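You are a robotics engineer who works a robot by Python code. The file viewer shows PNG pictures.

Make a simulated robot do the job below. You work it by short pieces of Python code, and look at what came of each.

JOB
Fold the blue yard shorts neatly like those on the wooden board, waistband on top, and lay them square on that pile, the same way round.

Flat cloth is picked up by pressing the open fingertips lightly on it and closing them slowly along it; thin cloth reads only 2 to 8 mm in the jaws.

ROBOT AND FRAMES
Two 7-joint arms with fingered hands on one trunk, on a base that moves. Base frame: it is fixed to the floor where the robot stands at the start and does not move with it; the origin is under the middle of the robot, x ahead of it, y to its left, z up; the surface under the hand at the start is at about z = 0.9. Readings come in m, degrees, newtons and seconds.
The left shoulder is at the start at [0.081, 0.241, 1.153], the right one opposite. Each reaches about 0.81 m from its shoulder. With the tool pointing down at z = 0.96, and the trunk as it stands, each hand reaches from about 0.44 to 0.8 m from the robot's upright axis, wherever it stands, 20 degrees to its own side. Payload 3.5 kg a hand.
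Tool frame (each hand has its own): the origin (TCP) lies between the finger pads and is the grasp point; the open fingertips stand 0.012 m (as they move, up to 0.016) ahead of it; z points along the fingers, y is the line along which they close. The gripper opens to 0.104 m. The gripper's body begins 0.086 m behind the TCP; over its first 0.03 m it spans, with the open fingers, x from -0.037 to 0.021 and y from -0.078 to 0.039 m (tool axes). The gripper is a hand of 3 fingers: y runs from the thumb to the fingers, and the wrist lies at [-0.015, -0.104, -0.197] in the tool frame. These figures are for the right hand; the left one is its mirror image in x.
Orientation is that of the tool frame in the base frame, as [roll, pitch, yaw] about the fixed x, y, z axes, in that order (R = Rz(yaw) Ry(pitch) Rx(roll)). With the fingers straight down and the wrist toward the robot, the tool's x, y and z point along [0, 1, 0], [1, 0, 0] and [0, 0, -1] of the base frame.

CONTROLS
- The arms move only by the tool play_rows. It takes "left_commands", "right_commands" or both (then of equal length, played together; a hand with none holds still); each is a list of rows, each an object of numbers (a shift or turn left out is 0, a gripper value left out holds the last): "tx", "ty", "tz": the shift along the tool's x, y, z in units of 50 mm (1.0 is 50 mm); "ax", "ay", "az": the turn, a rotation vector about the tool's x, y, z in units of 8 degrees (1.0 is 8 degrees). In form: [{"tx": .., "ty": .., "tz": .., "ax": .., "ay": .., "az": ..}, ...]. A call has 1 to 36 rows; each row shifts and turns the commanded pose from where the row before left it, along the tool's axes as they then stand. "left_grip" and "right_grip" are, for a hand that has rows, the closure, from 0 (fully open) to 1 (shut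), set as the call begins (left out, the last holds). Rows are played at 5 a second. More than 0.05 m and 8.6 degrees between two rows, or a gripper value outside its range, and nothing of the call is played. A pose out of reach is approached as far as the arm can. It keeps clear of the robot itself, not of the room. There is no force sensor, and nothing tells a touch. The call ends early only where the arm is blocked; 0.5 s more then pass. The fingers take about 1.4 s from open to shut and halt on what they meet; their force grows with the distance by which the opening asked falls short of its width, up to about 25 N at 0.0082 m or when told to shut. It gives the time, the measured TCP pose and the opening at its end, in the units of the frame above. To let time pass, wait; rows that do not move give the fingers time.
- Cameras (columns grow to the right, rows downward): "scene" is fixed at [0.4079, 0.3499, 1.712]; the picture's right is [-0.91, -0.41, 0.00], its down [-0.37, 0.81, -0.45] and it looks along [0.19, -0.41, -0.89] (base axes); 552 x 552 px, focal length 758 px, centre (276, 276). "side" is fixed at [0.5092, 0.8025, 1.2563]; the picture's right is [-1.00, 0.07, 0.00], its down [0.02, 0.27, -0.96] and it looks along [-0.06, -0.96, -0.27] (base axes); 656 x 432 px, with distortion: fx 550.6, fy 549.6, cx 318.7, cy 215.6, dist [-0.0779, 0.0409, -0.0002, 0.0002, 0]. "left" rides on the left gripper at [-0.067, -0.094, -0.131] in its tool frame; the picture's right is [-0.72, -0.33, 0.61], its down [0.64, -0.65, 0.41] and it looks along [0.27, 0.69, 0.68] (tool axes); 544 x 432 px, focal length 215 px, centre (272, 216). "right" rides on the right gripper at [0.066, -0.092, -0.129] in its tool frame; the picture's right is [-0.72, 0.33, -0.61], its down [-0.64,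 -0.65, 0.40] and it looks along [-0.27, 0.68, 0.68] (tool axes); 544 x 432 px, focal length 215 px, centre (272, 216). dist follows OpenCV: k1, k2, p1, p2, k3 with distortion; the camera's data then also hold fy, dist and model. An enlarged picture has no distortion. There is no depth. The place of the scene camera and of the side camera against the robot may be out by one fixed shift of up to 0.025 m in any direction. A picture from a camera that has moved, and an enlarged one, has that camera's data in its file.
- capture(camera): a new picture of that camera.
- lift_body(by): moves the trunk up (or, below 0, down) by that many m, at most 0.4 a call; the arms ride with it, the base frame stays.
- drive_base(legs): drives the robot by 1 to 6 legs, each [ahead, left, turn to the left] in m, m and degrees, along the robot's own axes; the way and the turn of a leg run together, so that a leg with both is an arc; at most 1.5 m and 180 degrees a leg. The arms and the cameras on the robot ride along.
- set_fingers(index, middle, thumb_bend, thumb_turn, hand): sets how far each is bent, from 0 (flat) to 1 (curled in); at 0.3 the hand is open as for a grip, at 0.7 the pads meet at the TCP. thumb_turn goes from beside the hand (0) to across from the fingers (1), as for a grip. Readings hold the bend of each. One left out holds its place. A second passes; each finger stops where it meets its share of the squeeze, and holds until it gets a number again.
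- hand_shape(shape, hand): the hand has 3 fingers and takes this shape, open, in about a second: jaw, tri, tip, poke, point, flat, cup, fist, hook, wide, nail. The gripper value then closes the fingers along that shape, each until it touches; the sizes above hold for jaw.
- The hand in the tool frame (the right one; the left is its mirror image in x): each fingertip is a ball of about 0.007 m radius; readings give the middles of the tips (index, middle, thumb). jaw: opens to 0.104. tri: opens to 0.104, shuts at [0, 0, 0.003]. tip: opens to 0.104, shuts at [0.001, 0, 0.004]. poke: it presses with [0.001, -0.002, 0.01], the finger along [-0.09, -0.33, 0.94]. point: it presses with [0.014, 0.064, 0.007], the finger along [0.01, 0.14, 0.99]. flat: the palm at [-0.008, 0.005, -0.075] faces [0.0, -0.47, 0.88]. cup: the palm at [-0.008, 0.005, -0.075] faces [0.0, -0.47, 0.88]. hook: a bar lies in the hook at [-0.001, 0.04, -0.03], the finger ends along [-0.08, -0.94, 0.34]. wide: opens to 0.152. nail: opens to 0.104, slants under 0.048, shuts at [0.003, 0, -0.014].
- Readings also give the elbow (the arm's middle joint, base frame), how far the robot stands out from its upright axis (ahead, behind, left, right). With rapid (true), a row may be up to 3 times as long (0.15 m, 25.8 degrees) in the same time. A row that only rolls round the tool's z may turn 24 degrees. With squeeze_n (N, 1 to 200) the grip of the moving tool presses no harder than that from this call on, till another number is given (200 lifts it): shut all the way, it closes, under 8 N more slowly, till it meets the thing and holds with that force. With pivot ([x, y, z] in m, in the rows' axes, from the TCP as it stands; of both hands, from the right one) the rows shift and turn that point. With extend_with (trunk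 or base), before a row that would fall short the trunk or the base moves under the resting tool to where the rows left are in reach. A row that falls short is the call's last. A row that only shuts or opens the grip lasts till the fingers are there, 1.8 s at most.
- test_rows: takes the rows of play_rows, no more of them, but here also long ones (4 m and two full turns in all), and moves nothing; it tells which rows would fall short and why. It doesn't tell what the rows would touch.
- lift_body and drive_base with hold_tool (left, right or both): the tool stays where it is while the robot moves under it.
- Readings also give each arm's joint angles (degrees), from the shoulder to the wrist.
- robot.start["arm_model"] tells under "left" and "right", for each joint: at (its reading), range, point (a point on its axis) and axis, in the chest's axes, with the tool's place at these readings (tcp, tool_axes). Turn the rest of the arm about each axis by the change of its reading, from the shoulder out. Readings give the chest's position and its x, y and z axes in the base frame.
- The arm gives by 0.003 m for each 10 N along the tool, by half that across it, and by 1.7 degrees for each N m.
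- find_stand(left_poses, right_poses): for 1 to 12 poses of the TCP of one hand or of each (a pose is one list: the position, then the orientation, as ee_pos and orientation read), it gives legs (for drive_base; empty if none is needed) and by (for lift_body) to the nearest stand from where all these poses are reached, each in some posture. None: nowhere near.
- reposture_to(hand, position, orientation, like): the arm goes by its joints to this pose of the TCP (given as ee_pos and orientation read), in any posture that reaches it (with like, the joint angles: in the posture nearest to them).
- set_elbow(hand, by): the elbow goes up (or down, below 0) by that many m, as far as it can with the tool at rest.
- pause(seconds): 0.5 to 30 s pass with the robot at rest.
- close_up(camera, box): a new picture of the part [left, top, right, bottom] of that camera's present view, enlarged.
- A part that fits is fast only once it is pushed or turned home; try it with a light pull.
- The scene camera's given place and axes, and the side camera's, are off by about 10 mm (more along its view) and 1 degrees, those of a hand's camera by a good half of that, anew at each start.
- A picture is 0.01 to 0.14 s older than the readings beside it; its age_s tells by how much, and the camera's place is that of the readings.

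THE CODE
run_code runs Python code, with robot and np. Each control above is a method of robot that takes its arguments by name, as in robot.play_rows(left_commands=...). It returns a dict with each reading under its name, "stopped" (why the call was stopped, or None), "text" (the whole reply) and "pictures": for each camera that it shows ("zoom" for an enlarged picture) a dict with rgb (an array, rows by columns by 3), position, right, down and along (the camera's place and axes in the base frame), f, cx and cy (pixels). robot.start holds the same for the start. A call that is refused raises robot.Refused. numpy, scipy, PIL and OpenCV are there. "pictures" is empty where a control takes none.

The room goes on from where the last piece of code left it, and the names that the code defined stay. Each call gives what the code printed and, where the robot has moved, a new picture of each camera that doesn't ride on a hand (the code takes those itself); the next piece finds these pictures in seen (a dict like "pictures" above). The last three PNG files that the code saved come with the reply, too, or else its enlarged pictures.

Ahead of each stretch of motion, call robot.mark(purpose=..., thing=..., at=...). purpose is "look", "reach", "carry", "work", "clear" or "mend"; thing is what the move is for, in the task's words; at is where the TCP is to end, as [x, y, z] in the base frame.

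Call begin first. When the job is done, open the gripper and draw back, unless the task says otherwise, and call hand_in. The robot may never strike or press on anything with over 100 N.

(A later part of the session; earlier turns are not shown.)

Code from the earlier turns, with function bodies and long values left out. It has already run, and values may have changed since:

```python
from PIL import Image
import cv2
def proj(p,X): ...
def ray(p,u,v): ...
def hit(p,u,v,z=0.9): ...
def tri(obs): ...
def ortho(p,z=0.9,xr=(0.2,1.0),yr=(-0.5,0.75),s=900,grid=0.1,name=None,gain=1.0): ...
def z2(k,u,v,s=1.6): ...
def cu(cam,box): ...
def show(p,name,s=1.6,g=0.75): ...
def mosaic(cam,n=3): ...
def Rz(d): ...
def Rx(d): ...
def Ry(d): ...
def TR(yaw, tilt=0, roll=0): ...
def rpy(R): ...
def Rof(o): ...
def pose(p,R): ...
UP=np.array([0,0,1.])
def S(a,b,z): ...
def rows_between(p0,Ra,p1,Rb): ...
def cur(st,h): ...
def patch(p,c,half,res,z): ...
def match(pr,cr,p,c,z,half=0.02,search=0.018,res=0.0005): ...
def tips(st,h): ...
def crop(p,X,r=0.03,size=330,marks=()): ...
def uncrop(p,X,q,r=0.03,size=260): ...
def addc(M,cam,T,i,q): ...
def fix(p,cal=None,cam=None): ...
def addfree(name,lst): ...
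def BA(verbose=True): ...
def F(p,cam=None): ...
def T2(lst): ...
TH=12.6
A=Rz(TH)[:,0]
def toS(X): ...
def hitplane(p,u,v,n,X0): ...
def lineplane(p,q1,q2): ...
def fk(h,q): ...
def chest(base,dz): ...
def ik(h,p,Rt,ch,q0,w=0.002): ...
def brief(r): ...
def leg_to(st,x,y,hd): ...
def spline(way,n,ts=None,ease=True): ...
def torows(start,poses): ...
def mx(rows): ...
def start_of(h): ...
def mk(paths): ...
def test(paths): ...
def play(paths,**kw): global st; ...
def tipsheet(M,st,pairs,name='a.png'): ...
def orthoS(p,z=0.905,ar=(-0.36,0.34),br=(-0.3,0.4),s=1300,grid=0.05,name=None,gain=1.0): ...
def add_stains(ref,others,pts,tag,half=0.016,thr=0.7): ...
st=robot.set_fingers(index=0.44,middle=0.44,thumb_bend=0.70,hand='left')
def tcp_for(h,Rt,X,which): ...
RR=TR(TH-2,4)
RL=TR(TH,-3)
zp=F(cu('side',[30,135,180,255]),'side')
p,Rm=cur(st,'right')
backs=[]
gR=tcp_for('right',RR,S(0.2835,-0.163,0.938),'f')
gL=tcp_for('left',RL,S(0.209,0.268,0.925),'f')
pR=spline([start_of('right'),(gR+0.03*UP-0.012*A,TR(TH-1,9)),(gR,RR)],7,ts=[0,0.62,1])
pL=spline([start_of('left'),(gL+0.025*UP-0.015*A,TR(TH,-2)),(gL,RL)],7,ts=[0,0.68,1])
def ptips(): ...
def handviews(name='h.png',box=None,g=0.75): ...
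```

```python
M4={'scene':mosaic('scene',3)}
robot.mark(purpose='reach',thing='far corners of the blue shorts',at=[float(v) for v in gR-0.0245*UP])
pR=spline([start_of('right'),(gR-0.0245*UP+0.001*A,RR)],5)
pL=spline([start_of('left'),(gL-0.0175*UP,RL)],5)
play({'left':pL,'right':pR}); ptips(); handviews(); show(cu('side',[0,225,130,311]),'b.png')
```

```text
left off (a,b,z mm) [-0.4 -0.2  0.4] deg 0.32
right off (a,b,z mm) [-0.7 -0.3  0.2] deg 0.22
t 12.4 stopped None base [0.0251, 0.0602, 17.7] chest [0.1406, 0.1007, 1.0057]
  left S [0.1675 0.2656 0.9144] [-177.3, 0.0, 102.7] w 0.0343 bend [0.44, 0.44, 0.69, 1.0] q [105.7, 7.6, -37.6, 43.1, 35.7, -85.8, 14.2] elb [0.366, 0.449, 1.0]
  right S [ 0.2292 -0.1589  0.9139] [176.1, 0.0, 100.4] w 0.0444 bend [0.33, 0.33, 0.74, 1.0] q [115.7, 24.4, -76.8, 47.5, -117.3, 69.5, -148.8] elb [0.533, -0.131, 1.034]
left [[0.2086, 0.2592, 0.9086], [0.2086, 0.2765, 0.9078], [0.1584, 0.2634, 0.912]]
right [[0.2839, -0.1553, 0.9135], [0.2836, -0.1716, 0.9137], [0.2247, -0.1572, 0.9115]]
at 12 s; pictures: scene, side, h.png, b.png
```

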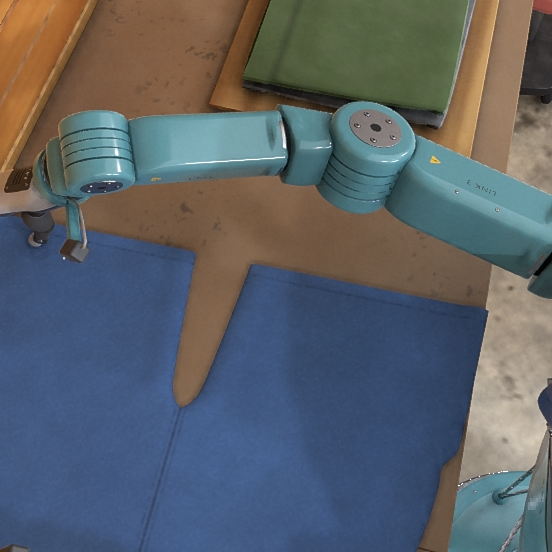

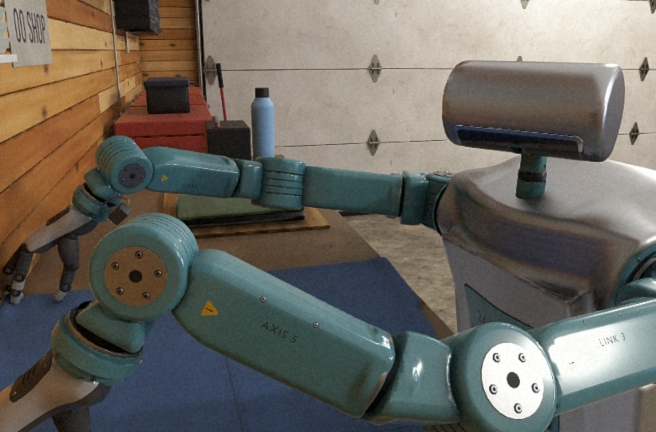

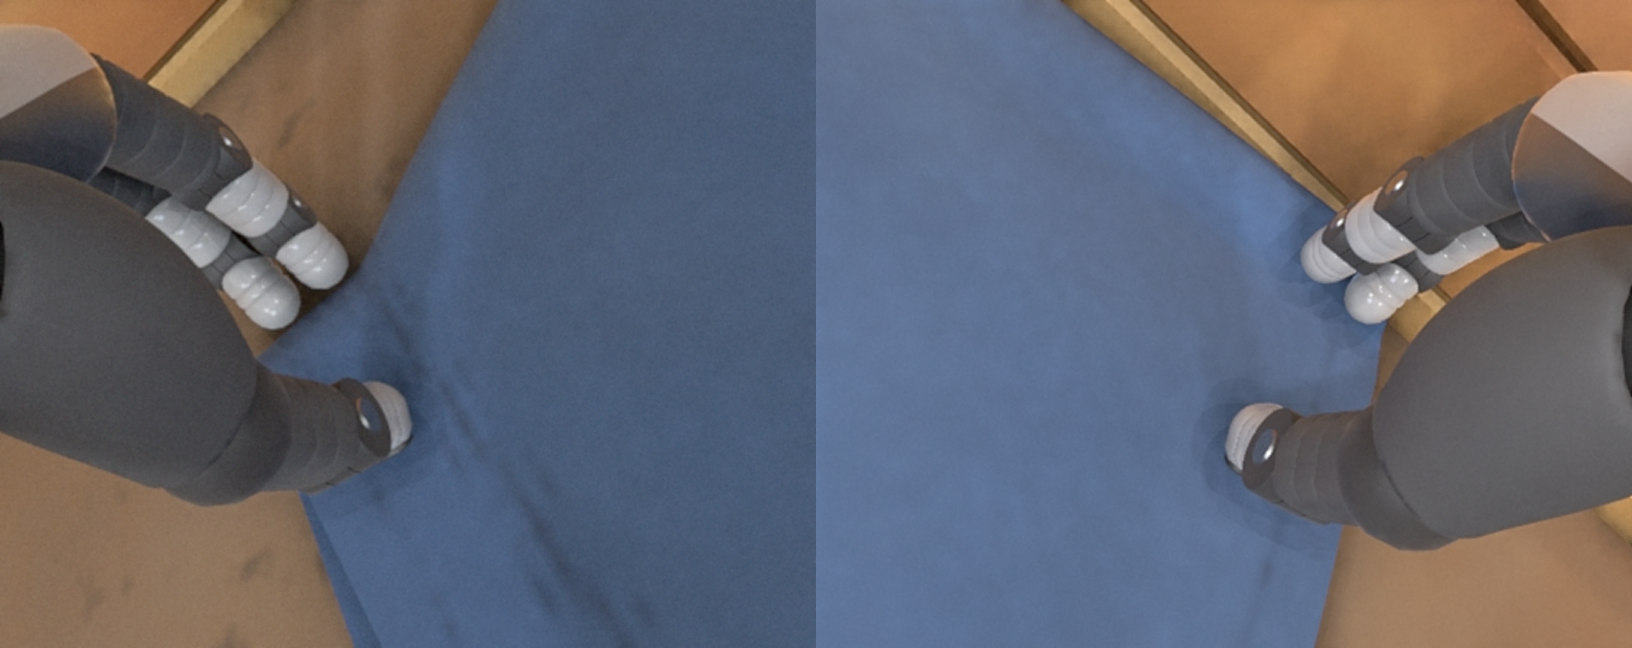

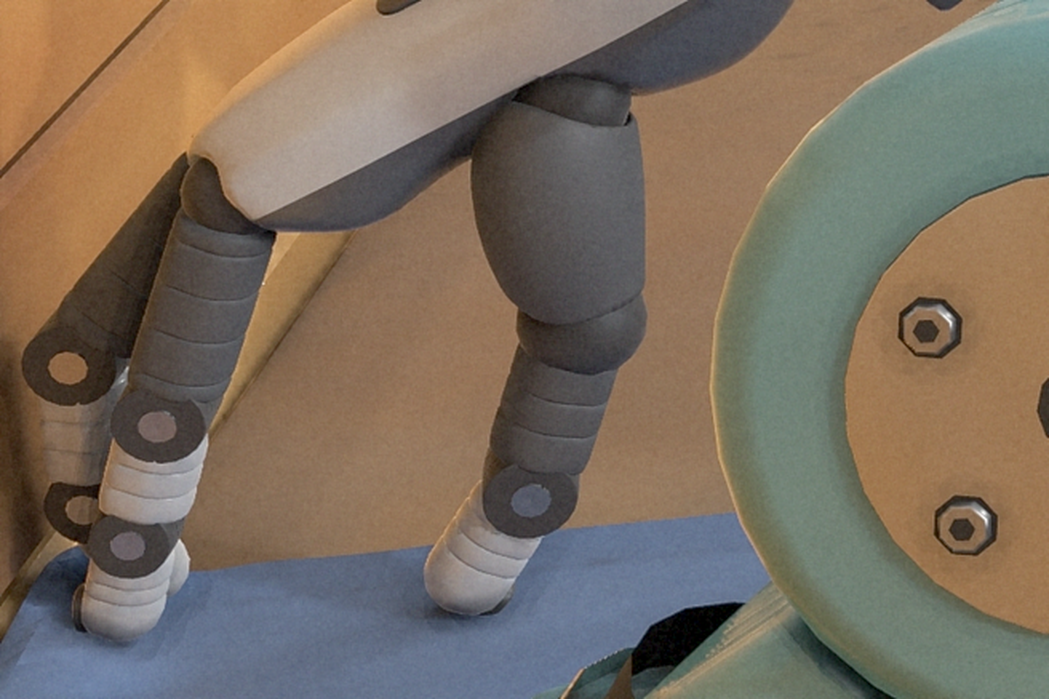

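```python
def nudge(d,n=2):
    return {h:spline([start_of(h),(start_of(h)[0]+np.asarray(v),start_of(h)[1])],n) for h,v in d.items()}
play(nudge({'left':-0.002*UP,'right':-0.003*UP})); ptips(); print(st['left_fingertips'],st['right_fingertips'])
```

```text
left off (a,b,z mm) [-0.9 -0.3  0.9] deg 0.32
right off (a,b,z mm) [-1.3 -0.1  2.1] deg 0.2
t 13.1 stopped None base [0.0251, 0.0602, 17.7] chest [0.1402, 0.1005, 1.0059]
  left S [0.167  0.2655 0.9129] [-177.3, 0.0, 102.7] w 0.034 bend [0.44, 0.44, 0.69, 1.0] q [105.3, 7.7, -37.6, 43.5, 35.6, -85.7, 14.3] elb [0.366, 0.449, 0.998]
  right S [ 0.2286 -0.1588  0.9128] [176.0, 0.0, 100.4] w 0.0439 bend [0.33, 0.33, 0.74, 1.0] q [115.5, 24.6, -76.8, 47.8, -117.4, 69.3, -148.6] elb [0.533, -0.131, 1.034]
left [[0.2082, 0.2591, 0.9071], [0.2081, 0.2764, 0.9063], [0.1588, 0.2629, 0.91]]
right [[0.2833, -0.1552, 0.9125], [0.2831, -0.1715, 0.9127], [0.2249, -0.1567, 0.9121]]
[[-0.0064, 0.0414, 0.0039], [0.0109, 0.0414, 0.0047], [-0.0025, -0.0081, 0.0033]] [[0.0057, 0.0544, 0.0041], [-0.0106, 0.0548, 0.0039], [0.0019, -0.0038, 0.0004]]
at 13 s; pictures: scene, side
```

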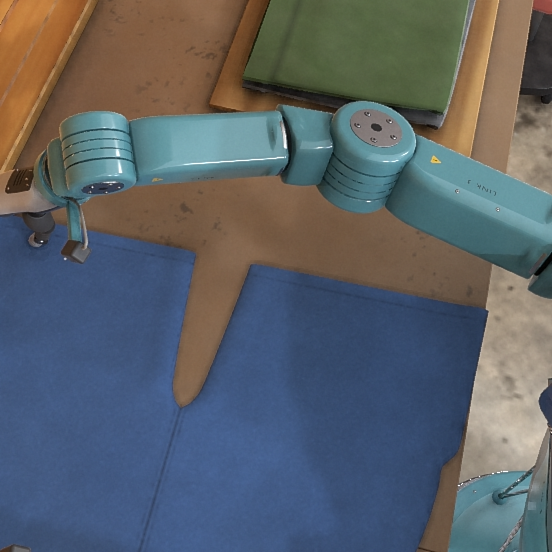

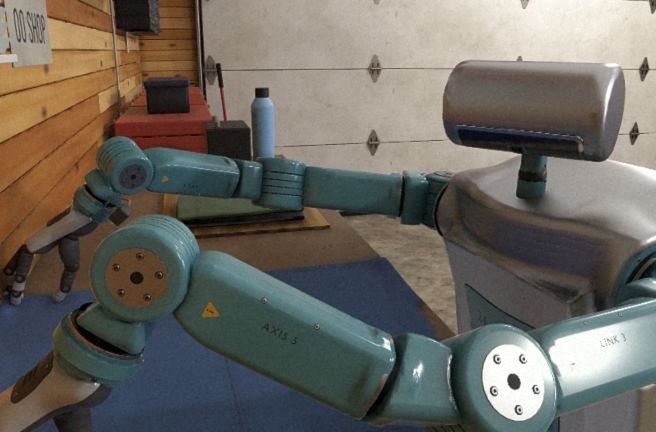

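```python
robot.mark(purpose='work',thing='pinch the far corners of the blue shorts',at=[float(v) for v in st['right_ee_pos']])
st=robot.set_fingers(index=0.85,middle=0.85,hand='right'); print(st['right_fingertips'],st['right_bend'],st['right_width'])
st=robot.set_fingers(index=0.85,middle=0.85,hand='left'); brief(st); ptips()
handviews(); show(cu('side',[0,235,130,321]),'b.png')
```

```text
[[0.0071, 0.0123, 0.0035], [-0.0116, 0.0079, -0.0058], [0.0014, -0.0068, 0.0026]] [0.65, 0.72, 0.71, 1.0] 0.0048
t 15.7 stopped None base [0.0251, 0.0602, 17.7] chest [0.1401, 0.1005, 1.0058]
  left S [0.1668 0.2654 0.9127] [-177.0, 0.1, 102.7] w 0.0179 bend [0.56, 0.78, 0.69, 1.0] q [105.7, 7.5, -37.6, 42.6, 35.7, -85.7, 14.0] elb [0.367, 0.448, 1.0]
  right S [ 0.229  -0.1588  0.9147] [175.9, -0.1, 100.4] w 0.0005 bend [0.72, 0.84, 0.69, 1.0] q [115.7, 24.4, -76.7, 47.5, -117.3, 69.4, -148.8] elb [0.533, -0.131, 1.034]
left [[0.1915, 0.2592, 0.9074], [0.1639, 0.2755, 0.9256], [0.1586, 0.2629, 0.9098]]
right [[0.233, -0.1529, 0.9149], [0.2146, -0.1677, 0.9383], [0.2181, -0.1556, 0.9107]]
at 16 s; pictures: scene, side, h.png, b.png
```

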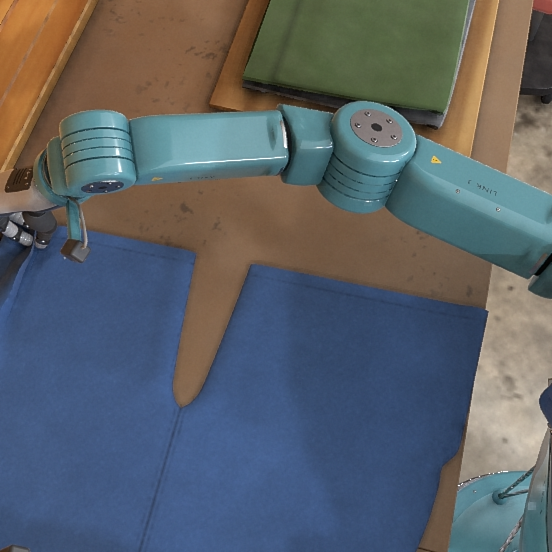

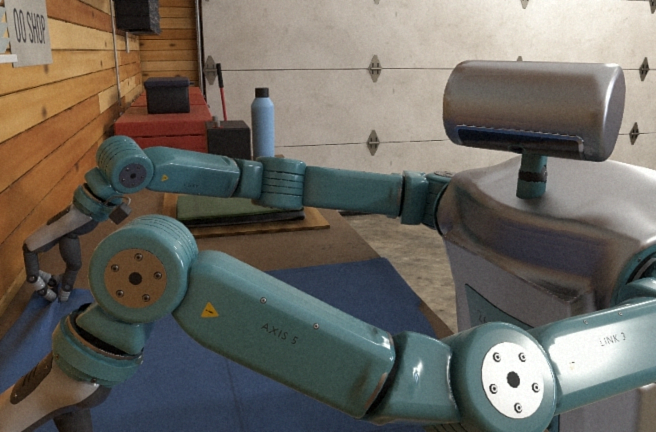

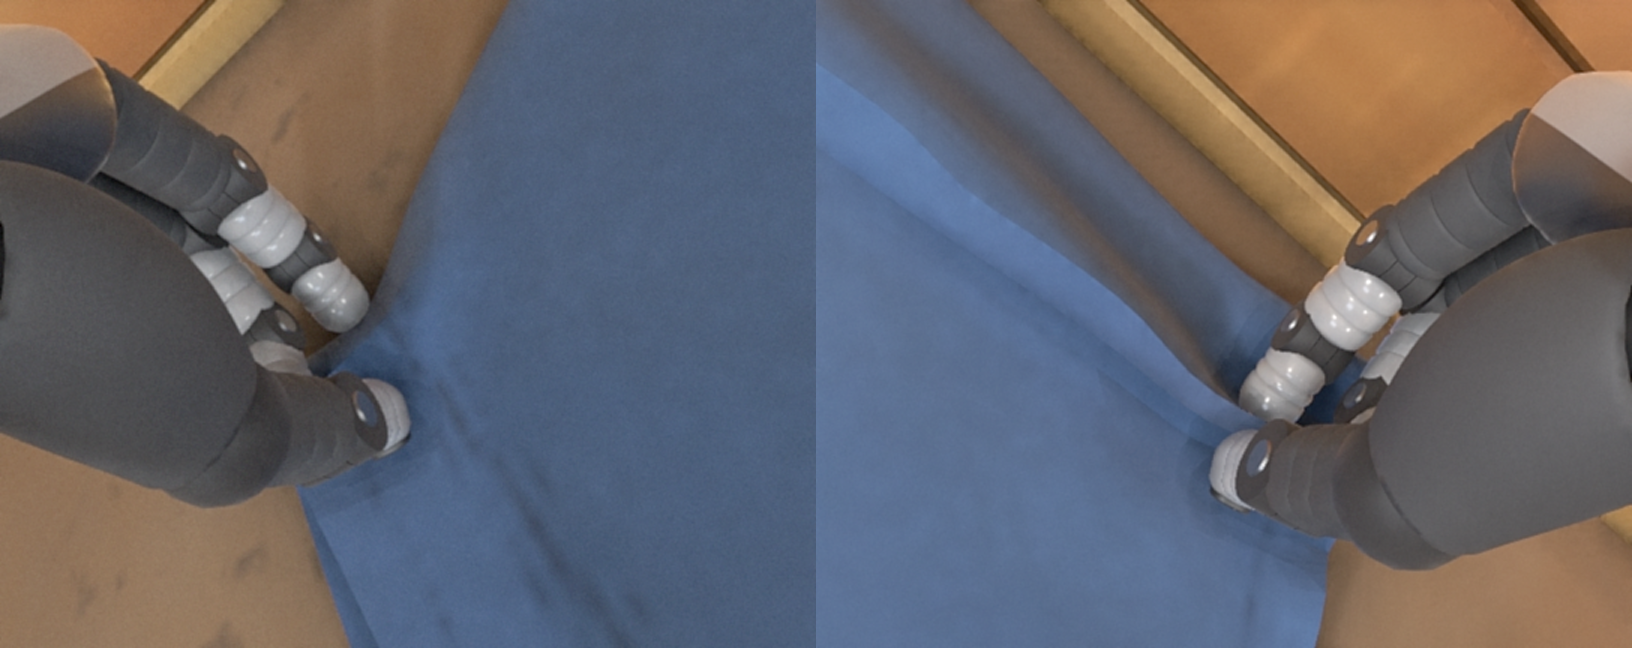

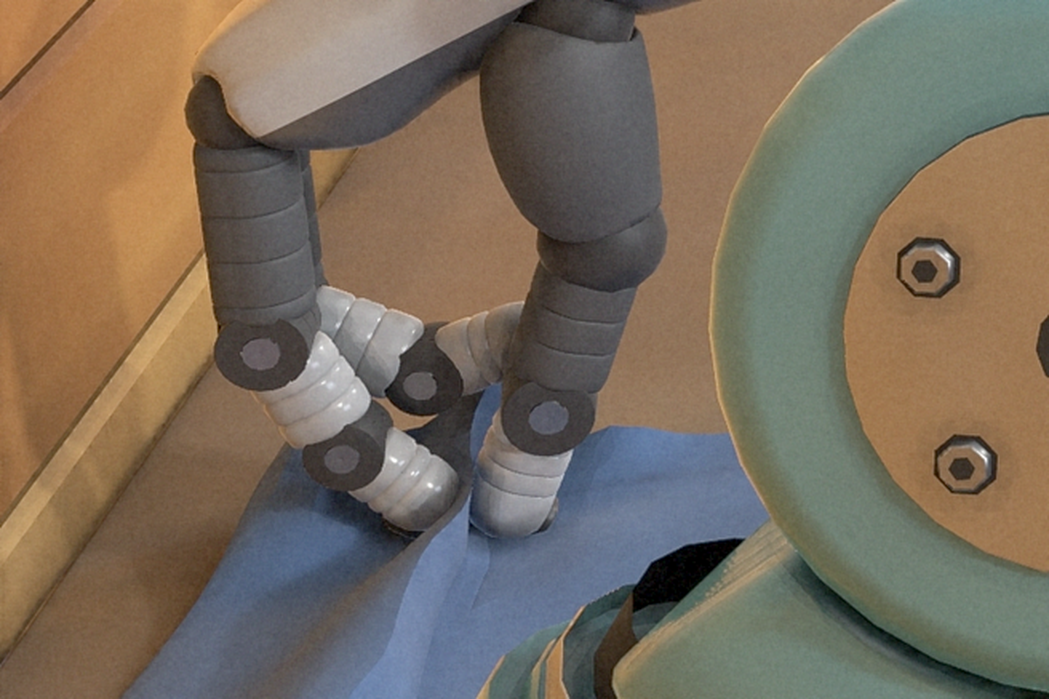

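```python
Mr=mosaic('right',2); Ml=mosaic('left',2)
Image.fromarray(Mr['rgb']).save('a.png')
orthoS(F(Mr),z=0.907,ar=(0.1,0.34),br=(-0.24,0.16),s=2800,grid=0.02,name='b.png',gain=1.2)
zp=cu('side',[0,265,80,335]); show(zp,'c.png'); zp=F(zp,'side')
```

```text
at 16 s; pictures: a.png, b.png, c.png
```

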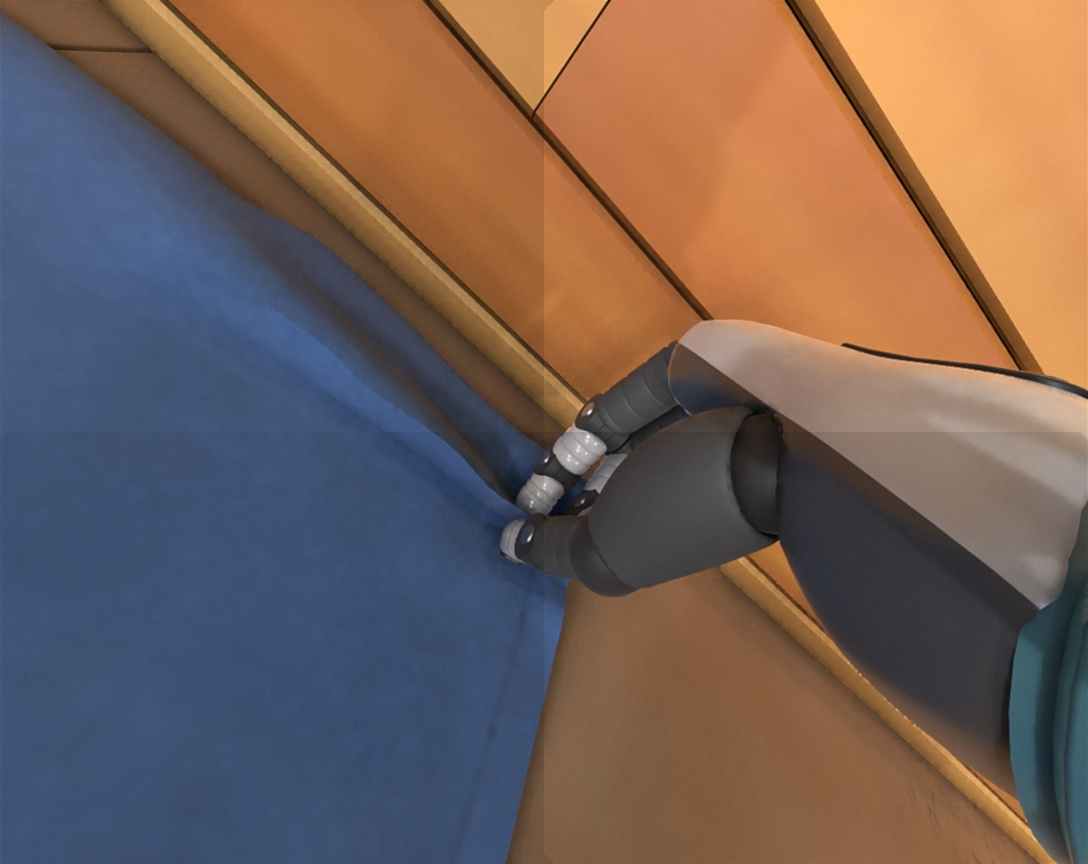

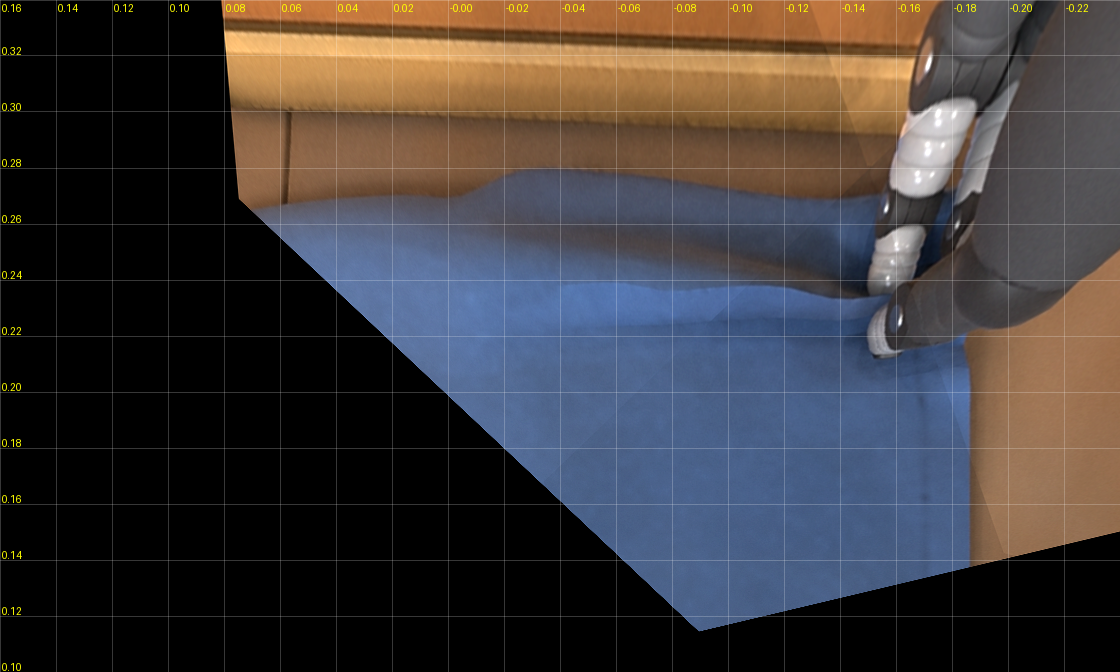

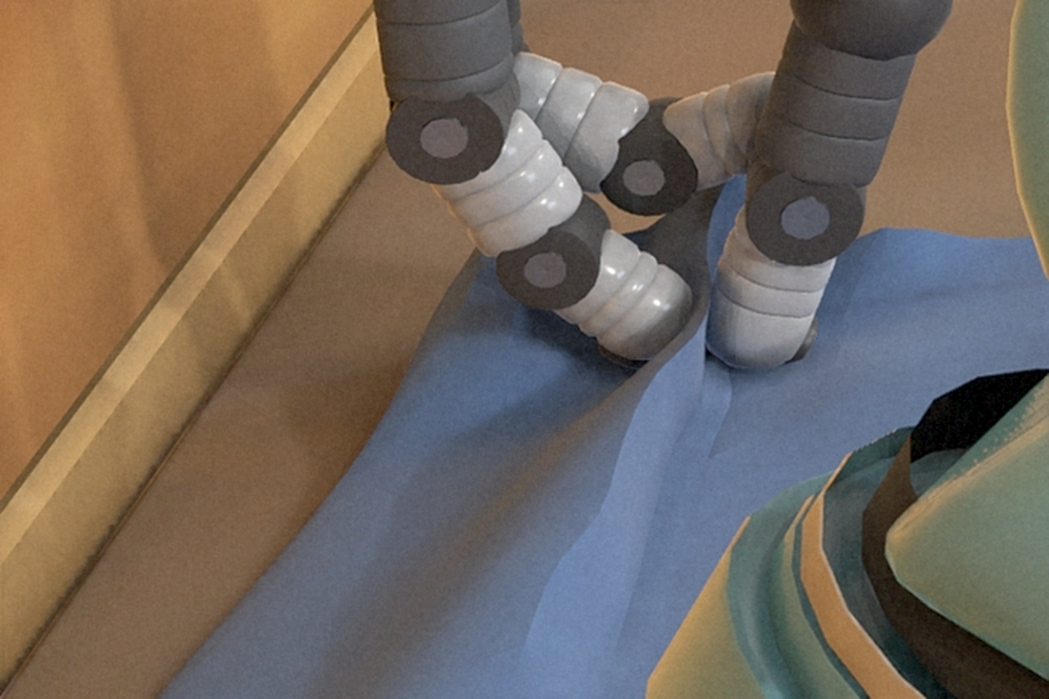

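```python
robot.mark(purpose='mend',thing='waist corner of the blue shorts',at=[float(v) for v in S(0.183,0.266,0.93)])
play({'left':spline([start_of('left'),(S(0.172,0.266,0.928),RL)],2)})
play({'left':spline([start_of('left'),(S(0.184,0.266,0.926),RL)],4)},left_grip=0.64); ptips(); handviews()
print(st['left_fingertips'],st['right_fingertips'])
Ml=mosaic('left',2)
orthoS(F(Ml),z=0.907,ar=(0.08,0.28),br=(0.14,0.36),s=4000,grid=0.02,name='b.png',gain=1.2)
```

```text
left off (a,b,z mm) [0.  0.2 0.1] deg 0.14
t 17.3 stopped None base [0.0251, 0.0602, 17.7] chest [0.1402, 0.1008, 1.0058]
  left S [0.172  0.2662 0.9281] [-177.0, 0.1, 102.7] w 0.015 bend [0.6, 0.84, 0.69, 1.0] q [109.6, 5.4, -37.3, 35.9, 35.9, -84.3, 11.7] elb [0.37, 0.438, 1.02]
  right S [ 0.229  -0.1583  0.9149] [175.9, -0.2, 100.4] w 0.0003 bend [0.73, 0.84, 0.69, 1.0] q [115.7, 24.4, -76.7, 47.5, -117.3, 69.4, -148.8] elb [0.533, -0.131, 1.034]
left off (a,b,z mm) [-0.2 -0.9 -0.2] deg 0.14
t 18.5 stopped None base [0.0251, 0.0602, 17.7] chest [0.1402, 0.1006, 1.0058]
  left S [0.1838 0.2651 0.9258] [-176.9, 0.1, 102.6] w 0.036 bend [0.55, 0.56, 0.57, 1.0] q [114.6, 1.0, -37.1, 21.3, 36.0, -77.8, 7.1] elb [0.374, 0.415, 1.047]
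  right S [ 0.229  -0.1584  0.9149] [175.9, -0.2, 100.4] w 0.0003 bend [0.73, 0.84, 0.69, 1.0] q [115.7, 24.4, -76.7, 47.5, -117.3, 69.4, -148.7] elb [0.533, -0.131, 1.034]
left [[0.2099, 0.2592, 0.9208], [0.2091, 0.2764, 0.9205], [0.1562, 0.2646, 0.9249]]
right [[0.2306, -0.1527, 0.9163], [0.2149, -0.1677, 0.9393], [0.2181, -0.1559, 0.9103]]
[[-0.0059, 0.0264, 0.0036], [0.0113, 0.0256, 0.0039], [-0.0005, -0.0275, 0.0024]] [[0.0057, 0.0015, -0.0013], [-0.0098, -0.0119, -0.0254], [0.002, -0.0113, 0.0038]]
at 18 s; pictures: scene, side, h.png, b.png
```

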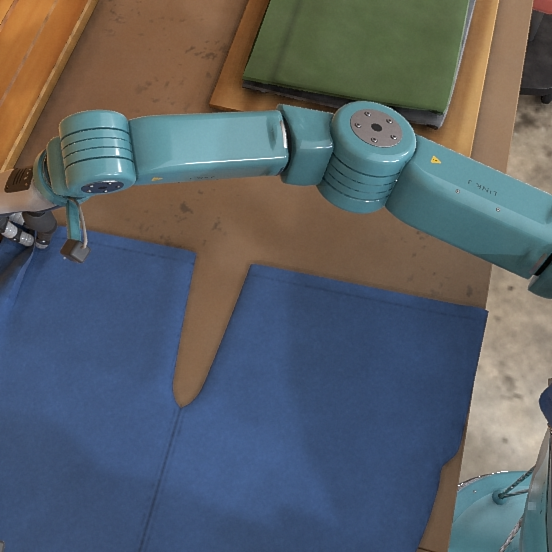

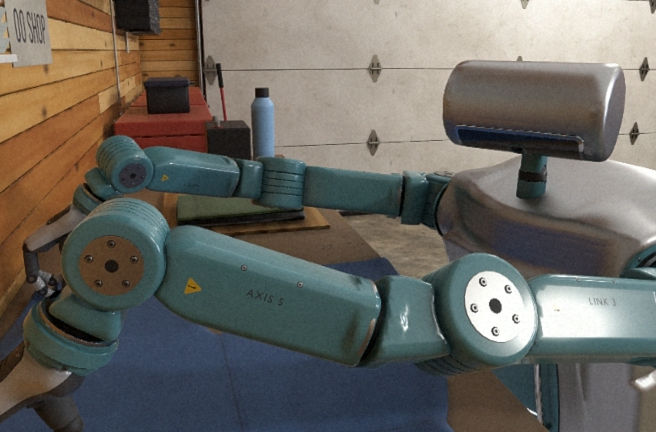

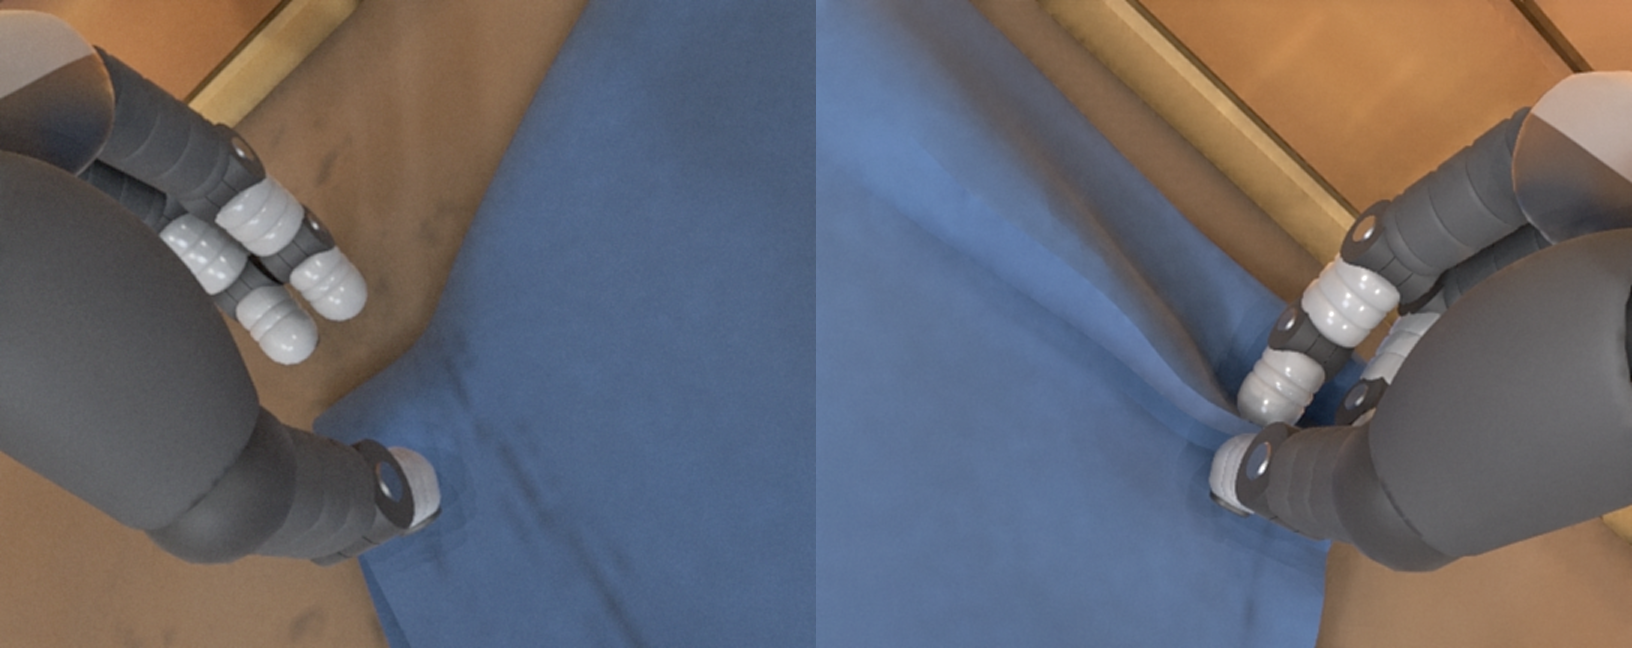

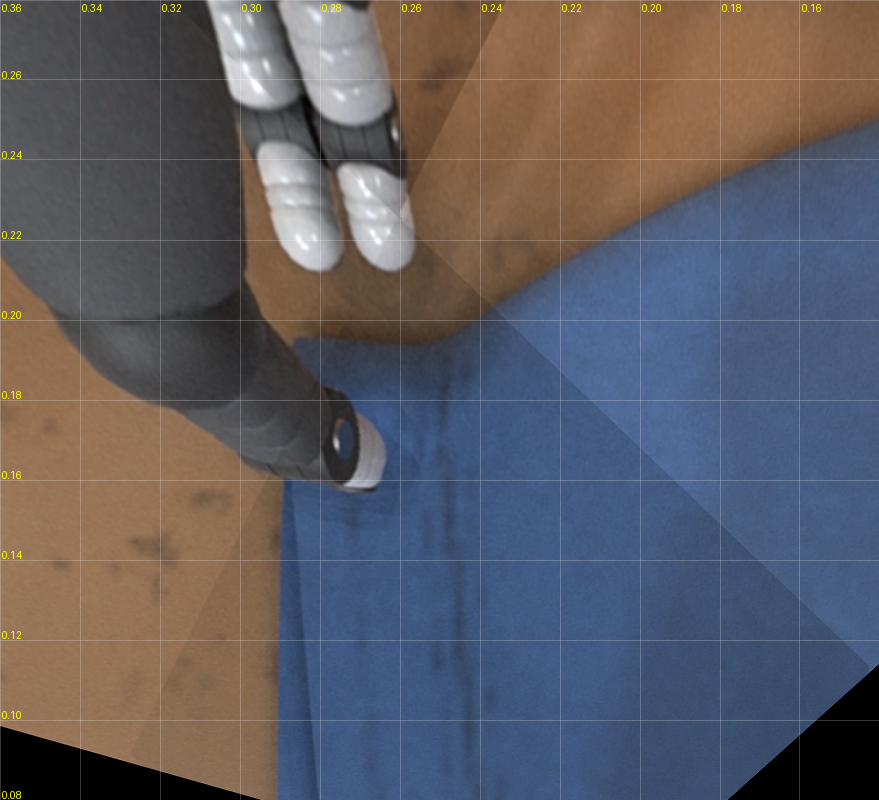

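```python
RL=TR(TH,-1.5)
gL=tcp_for('left',RL,S(0.2055,0.2675,0.9066),'f'); print(toS(gL))
robot.mark(purpose='mend',thing='waist corner of the blue shorts',at=[float(v) for v in gL])
play({'left':spline([start_of('left'),(gL,RL)],4)}); ptips()
play({'left':spline([start_of('left'),(gL-0.018*A+0.001*UP,RL)],3,ease=False)+[(gL-0.018*A+0.001*UP,RL)]*2},left_grip=1.0); ptips(); handviews()
show(cu('side',[0,265,80,335]),'c.png')
```

```text
[0.17960707 0.2648     0.91102932]
left off (a,b,z mm) [0.2 0.5 1.5] deg 0.44
t 19.5 stopped None base [0.0251, 0.0602, 17.7] chest [0.14, 0.1008, 1.0059]
  left S [0.1798 0.2653 0.9125] [-178.8, -0.3, 102.7] w 0.036 bend [0.55, 0.56, 0.56, 1.0] q [106.9, 5.9, -37.5, 38.0, 34.7, -81.7, 12.5] elb [0.369, 0.44, 1.006]
  right S [ 0.2288 -0.1582  0.9149] [175.9, -0.1, 100.4] w 0.0003 bend [0.73, 0.84, 0.69, 1.0] q [115.7, 24.4, -76.7, 47.5, -117.3, 69.4, -148.8] elb [0.533, -0.131, 1.034]
left [[0.2061, 0.2594, 0.9083], [0.2053, 0.2766, 0.9081], [0.1537, 0.2656, 0.9108]]
right [[0.2304, -0.1526, 0.9163], [0.2147, -0.1675, 0.9394], [0.2179, -0.1558, 0.9103]]
left off (a,b,z mm) [-0.1 -0.4  1.6] deg 0.3
t 21.0 stopped None base [0.0251, 0.0602, 17.7] chest [0.14, 0.1005, 1.0059]
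  left S [0.1615 0.2644 0.9136] [-178.7, -0.2, 102.7] w 0.0015 bend [0.68, 0.69, 0.67, 1.0] q [102.8, 9.4, -37.1, 50.1, 34.8, -87.4, 16.3] elb [0.362, 0.458, 0.985]
  right S [ 0.2288 -0.1583  0.9149] [175.9, -0.2, 100.4] w 0.0003 bend [0.73, 0.84, 0.69, 1.0] q [115.7, 24.4, -76.7, 47.5, -117.3, 69.4, -148.7] elb [0.533, -0.131, 1.034]
left [[0.1678, 0.2589, 0.9086], [0.1694, 0.2754, 0.9102], [0.1479, 0.2644, 0.9099]]
right [[0.2304, -0.1527, 0.9163], [0.2147, -0.1677, 0.9393], [0.2179, -0.1559, 0.9103]]
at 21 s; pictures: scene, side, h.png, c.png
```

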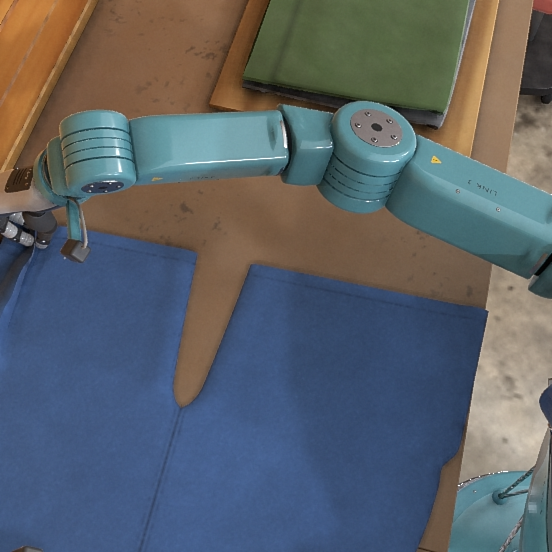

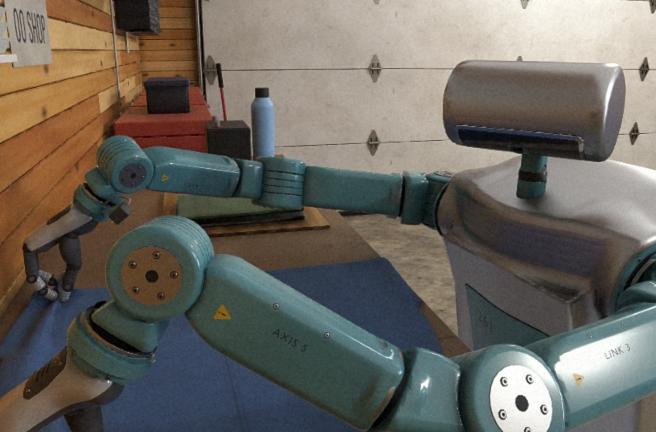

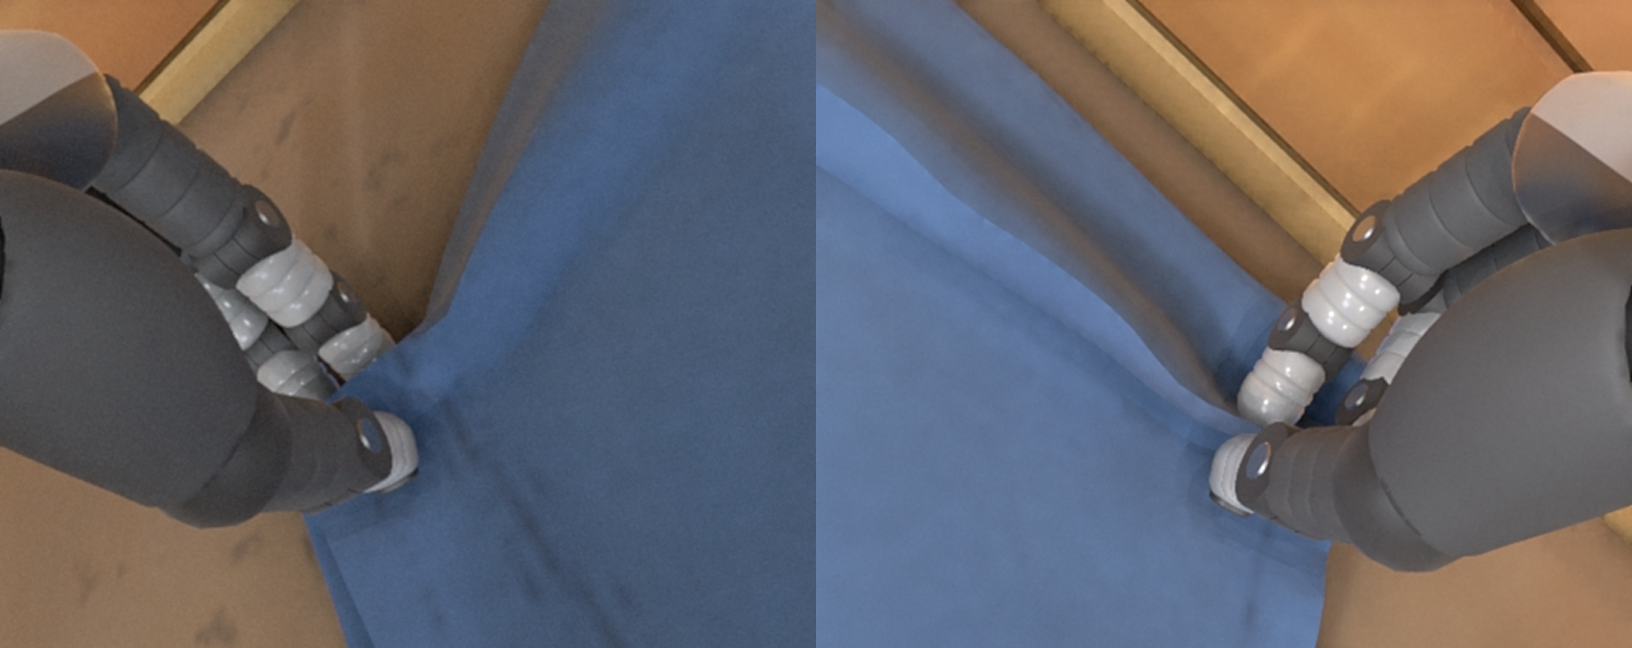

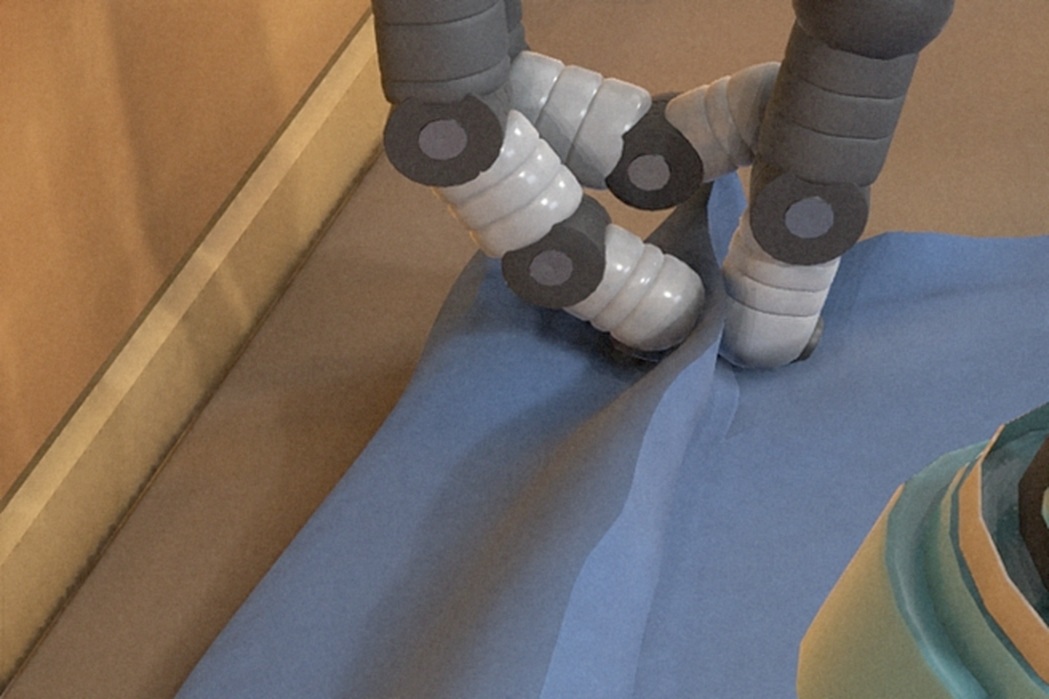

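```python
rL,rR=0.157,0.226
bL,bR=0.2645,-0.158
def arc(h,phi,k=1.0):
    r=(rL if h=='left' else rR)*k; f=np.radians(phi)
    z=0.905+r*np.sin(f)+0.009*np.cos(f)**2
    tilt=np.interp(phi,[0,30,90,150,180],[-1.5 if h=='left' else 4,12,25,36,38])
    yaw=TH if h=='left' else np.interp(phi,[0,30],[TH-2,TH])
    return (S(r*np.cos(f),bL if h=='left' else bR,z),TR(yaw,tilt))
def ez(a,b,n):
    s=np.arange(1,n+1)/n; s=0.5*s+0.5*(3*s**2-2*s**3); return a+(b-a)*s
paths={h:[arc(h,f) for f in ez(0,30,6)] for h in['left','right']}
robot.mark(purpose='work',thing='fold the far leg of the blue shorts over the near one',at=[float(v) for v in arc('right',30)[0]])
play(paths); handviews()
```

```text
left off (a,b,z mm) [ 0.8 -0.5 -0.4] deg 0.0
right off (a,b,z mm) [-0.4 -0.6  0.1] deg 0.42
t 22.9 stopped None base [0.0251, 0.0602, 17.7] chest [0.1408, 0.1007, 1.0057]
  left S [0.1368 0.264  0.9899] [168.0, 0.0, 102.6] w 0.0 bend [0.67, 0.71, 0.7, 1.0] q [100.6, 16.8, -35.6, 74.7, 33.9, -91.6, 24.3] elb [0.343, 0.493, 0.974]
  right S [ 0.1953 -0.1586  1.0249] [168.4, 0.1, 102.5] w 0.0014 bend [0.76, 0.85, 0.7, 1.0] q [124.6, 31.4, -74.9, 62.8, -117.7, 76.2, -144.7] elb [0.521, -0.17, 1.075]
at 23 s; pictures: scene, side, h.png
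```

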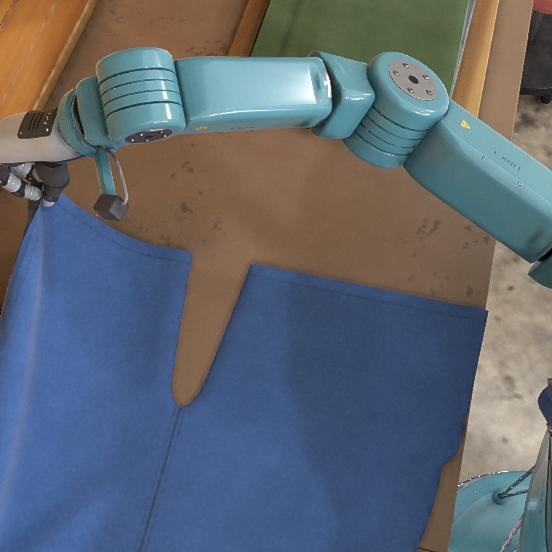

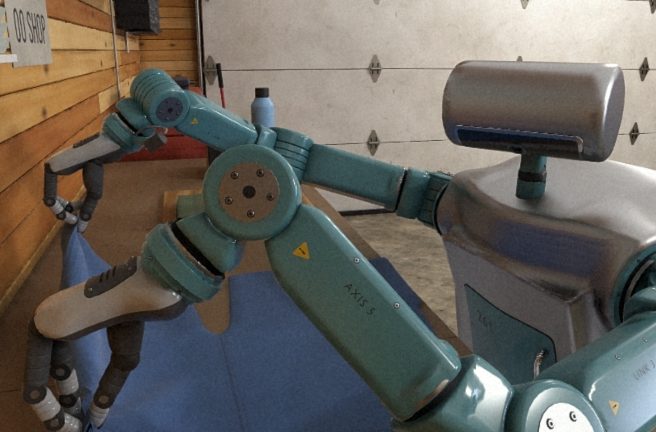

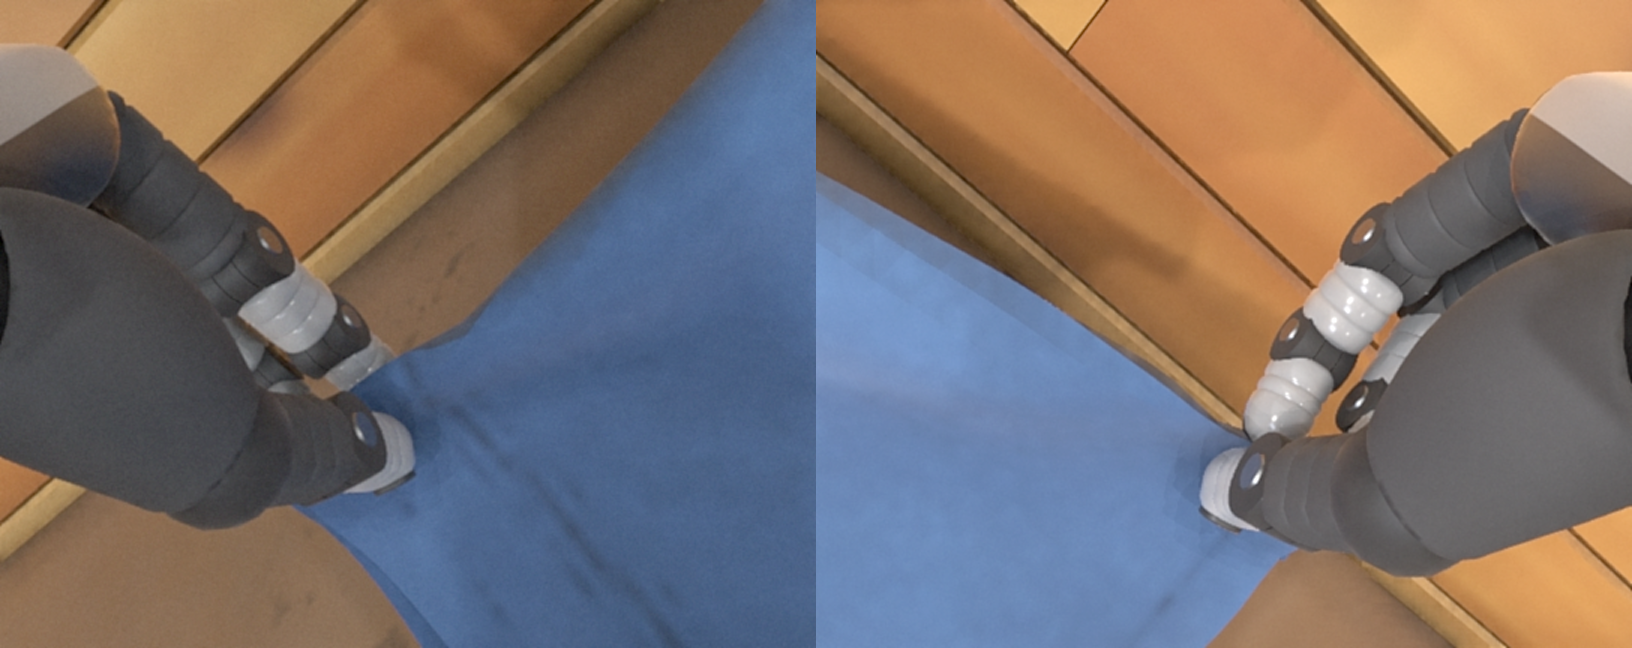

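```python
print(st['right_fingertips'],st['left_fingertips'])
show(cu('side',[30,180,130,260]),'a.png'); show(cu('scene',[0,150,110,260]),'b.png'); show(cu('side',[10,230,200,432]),'c.png')
```

```text
[[0.0054, -0.0027, -0.0056], [-0.01, -0.0128, -0.0274], [0.0022, -0.015, 0.0038]] [[-0.0061, 0.005, 0.0045], [0.0131, 0.0027, 0.0041], [0.0001, -0.0113, 0.0041]]
at 25 s; pictures: a.png, b.png, c.png
```

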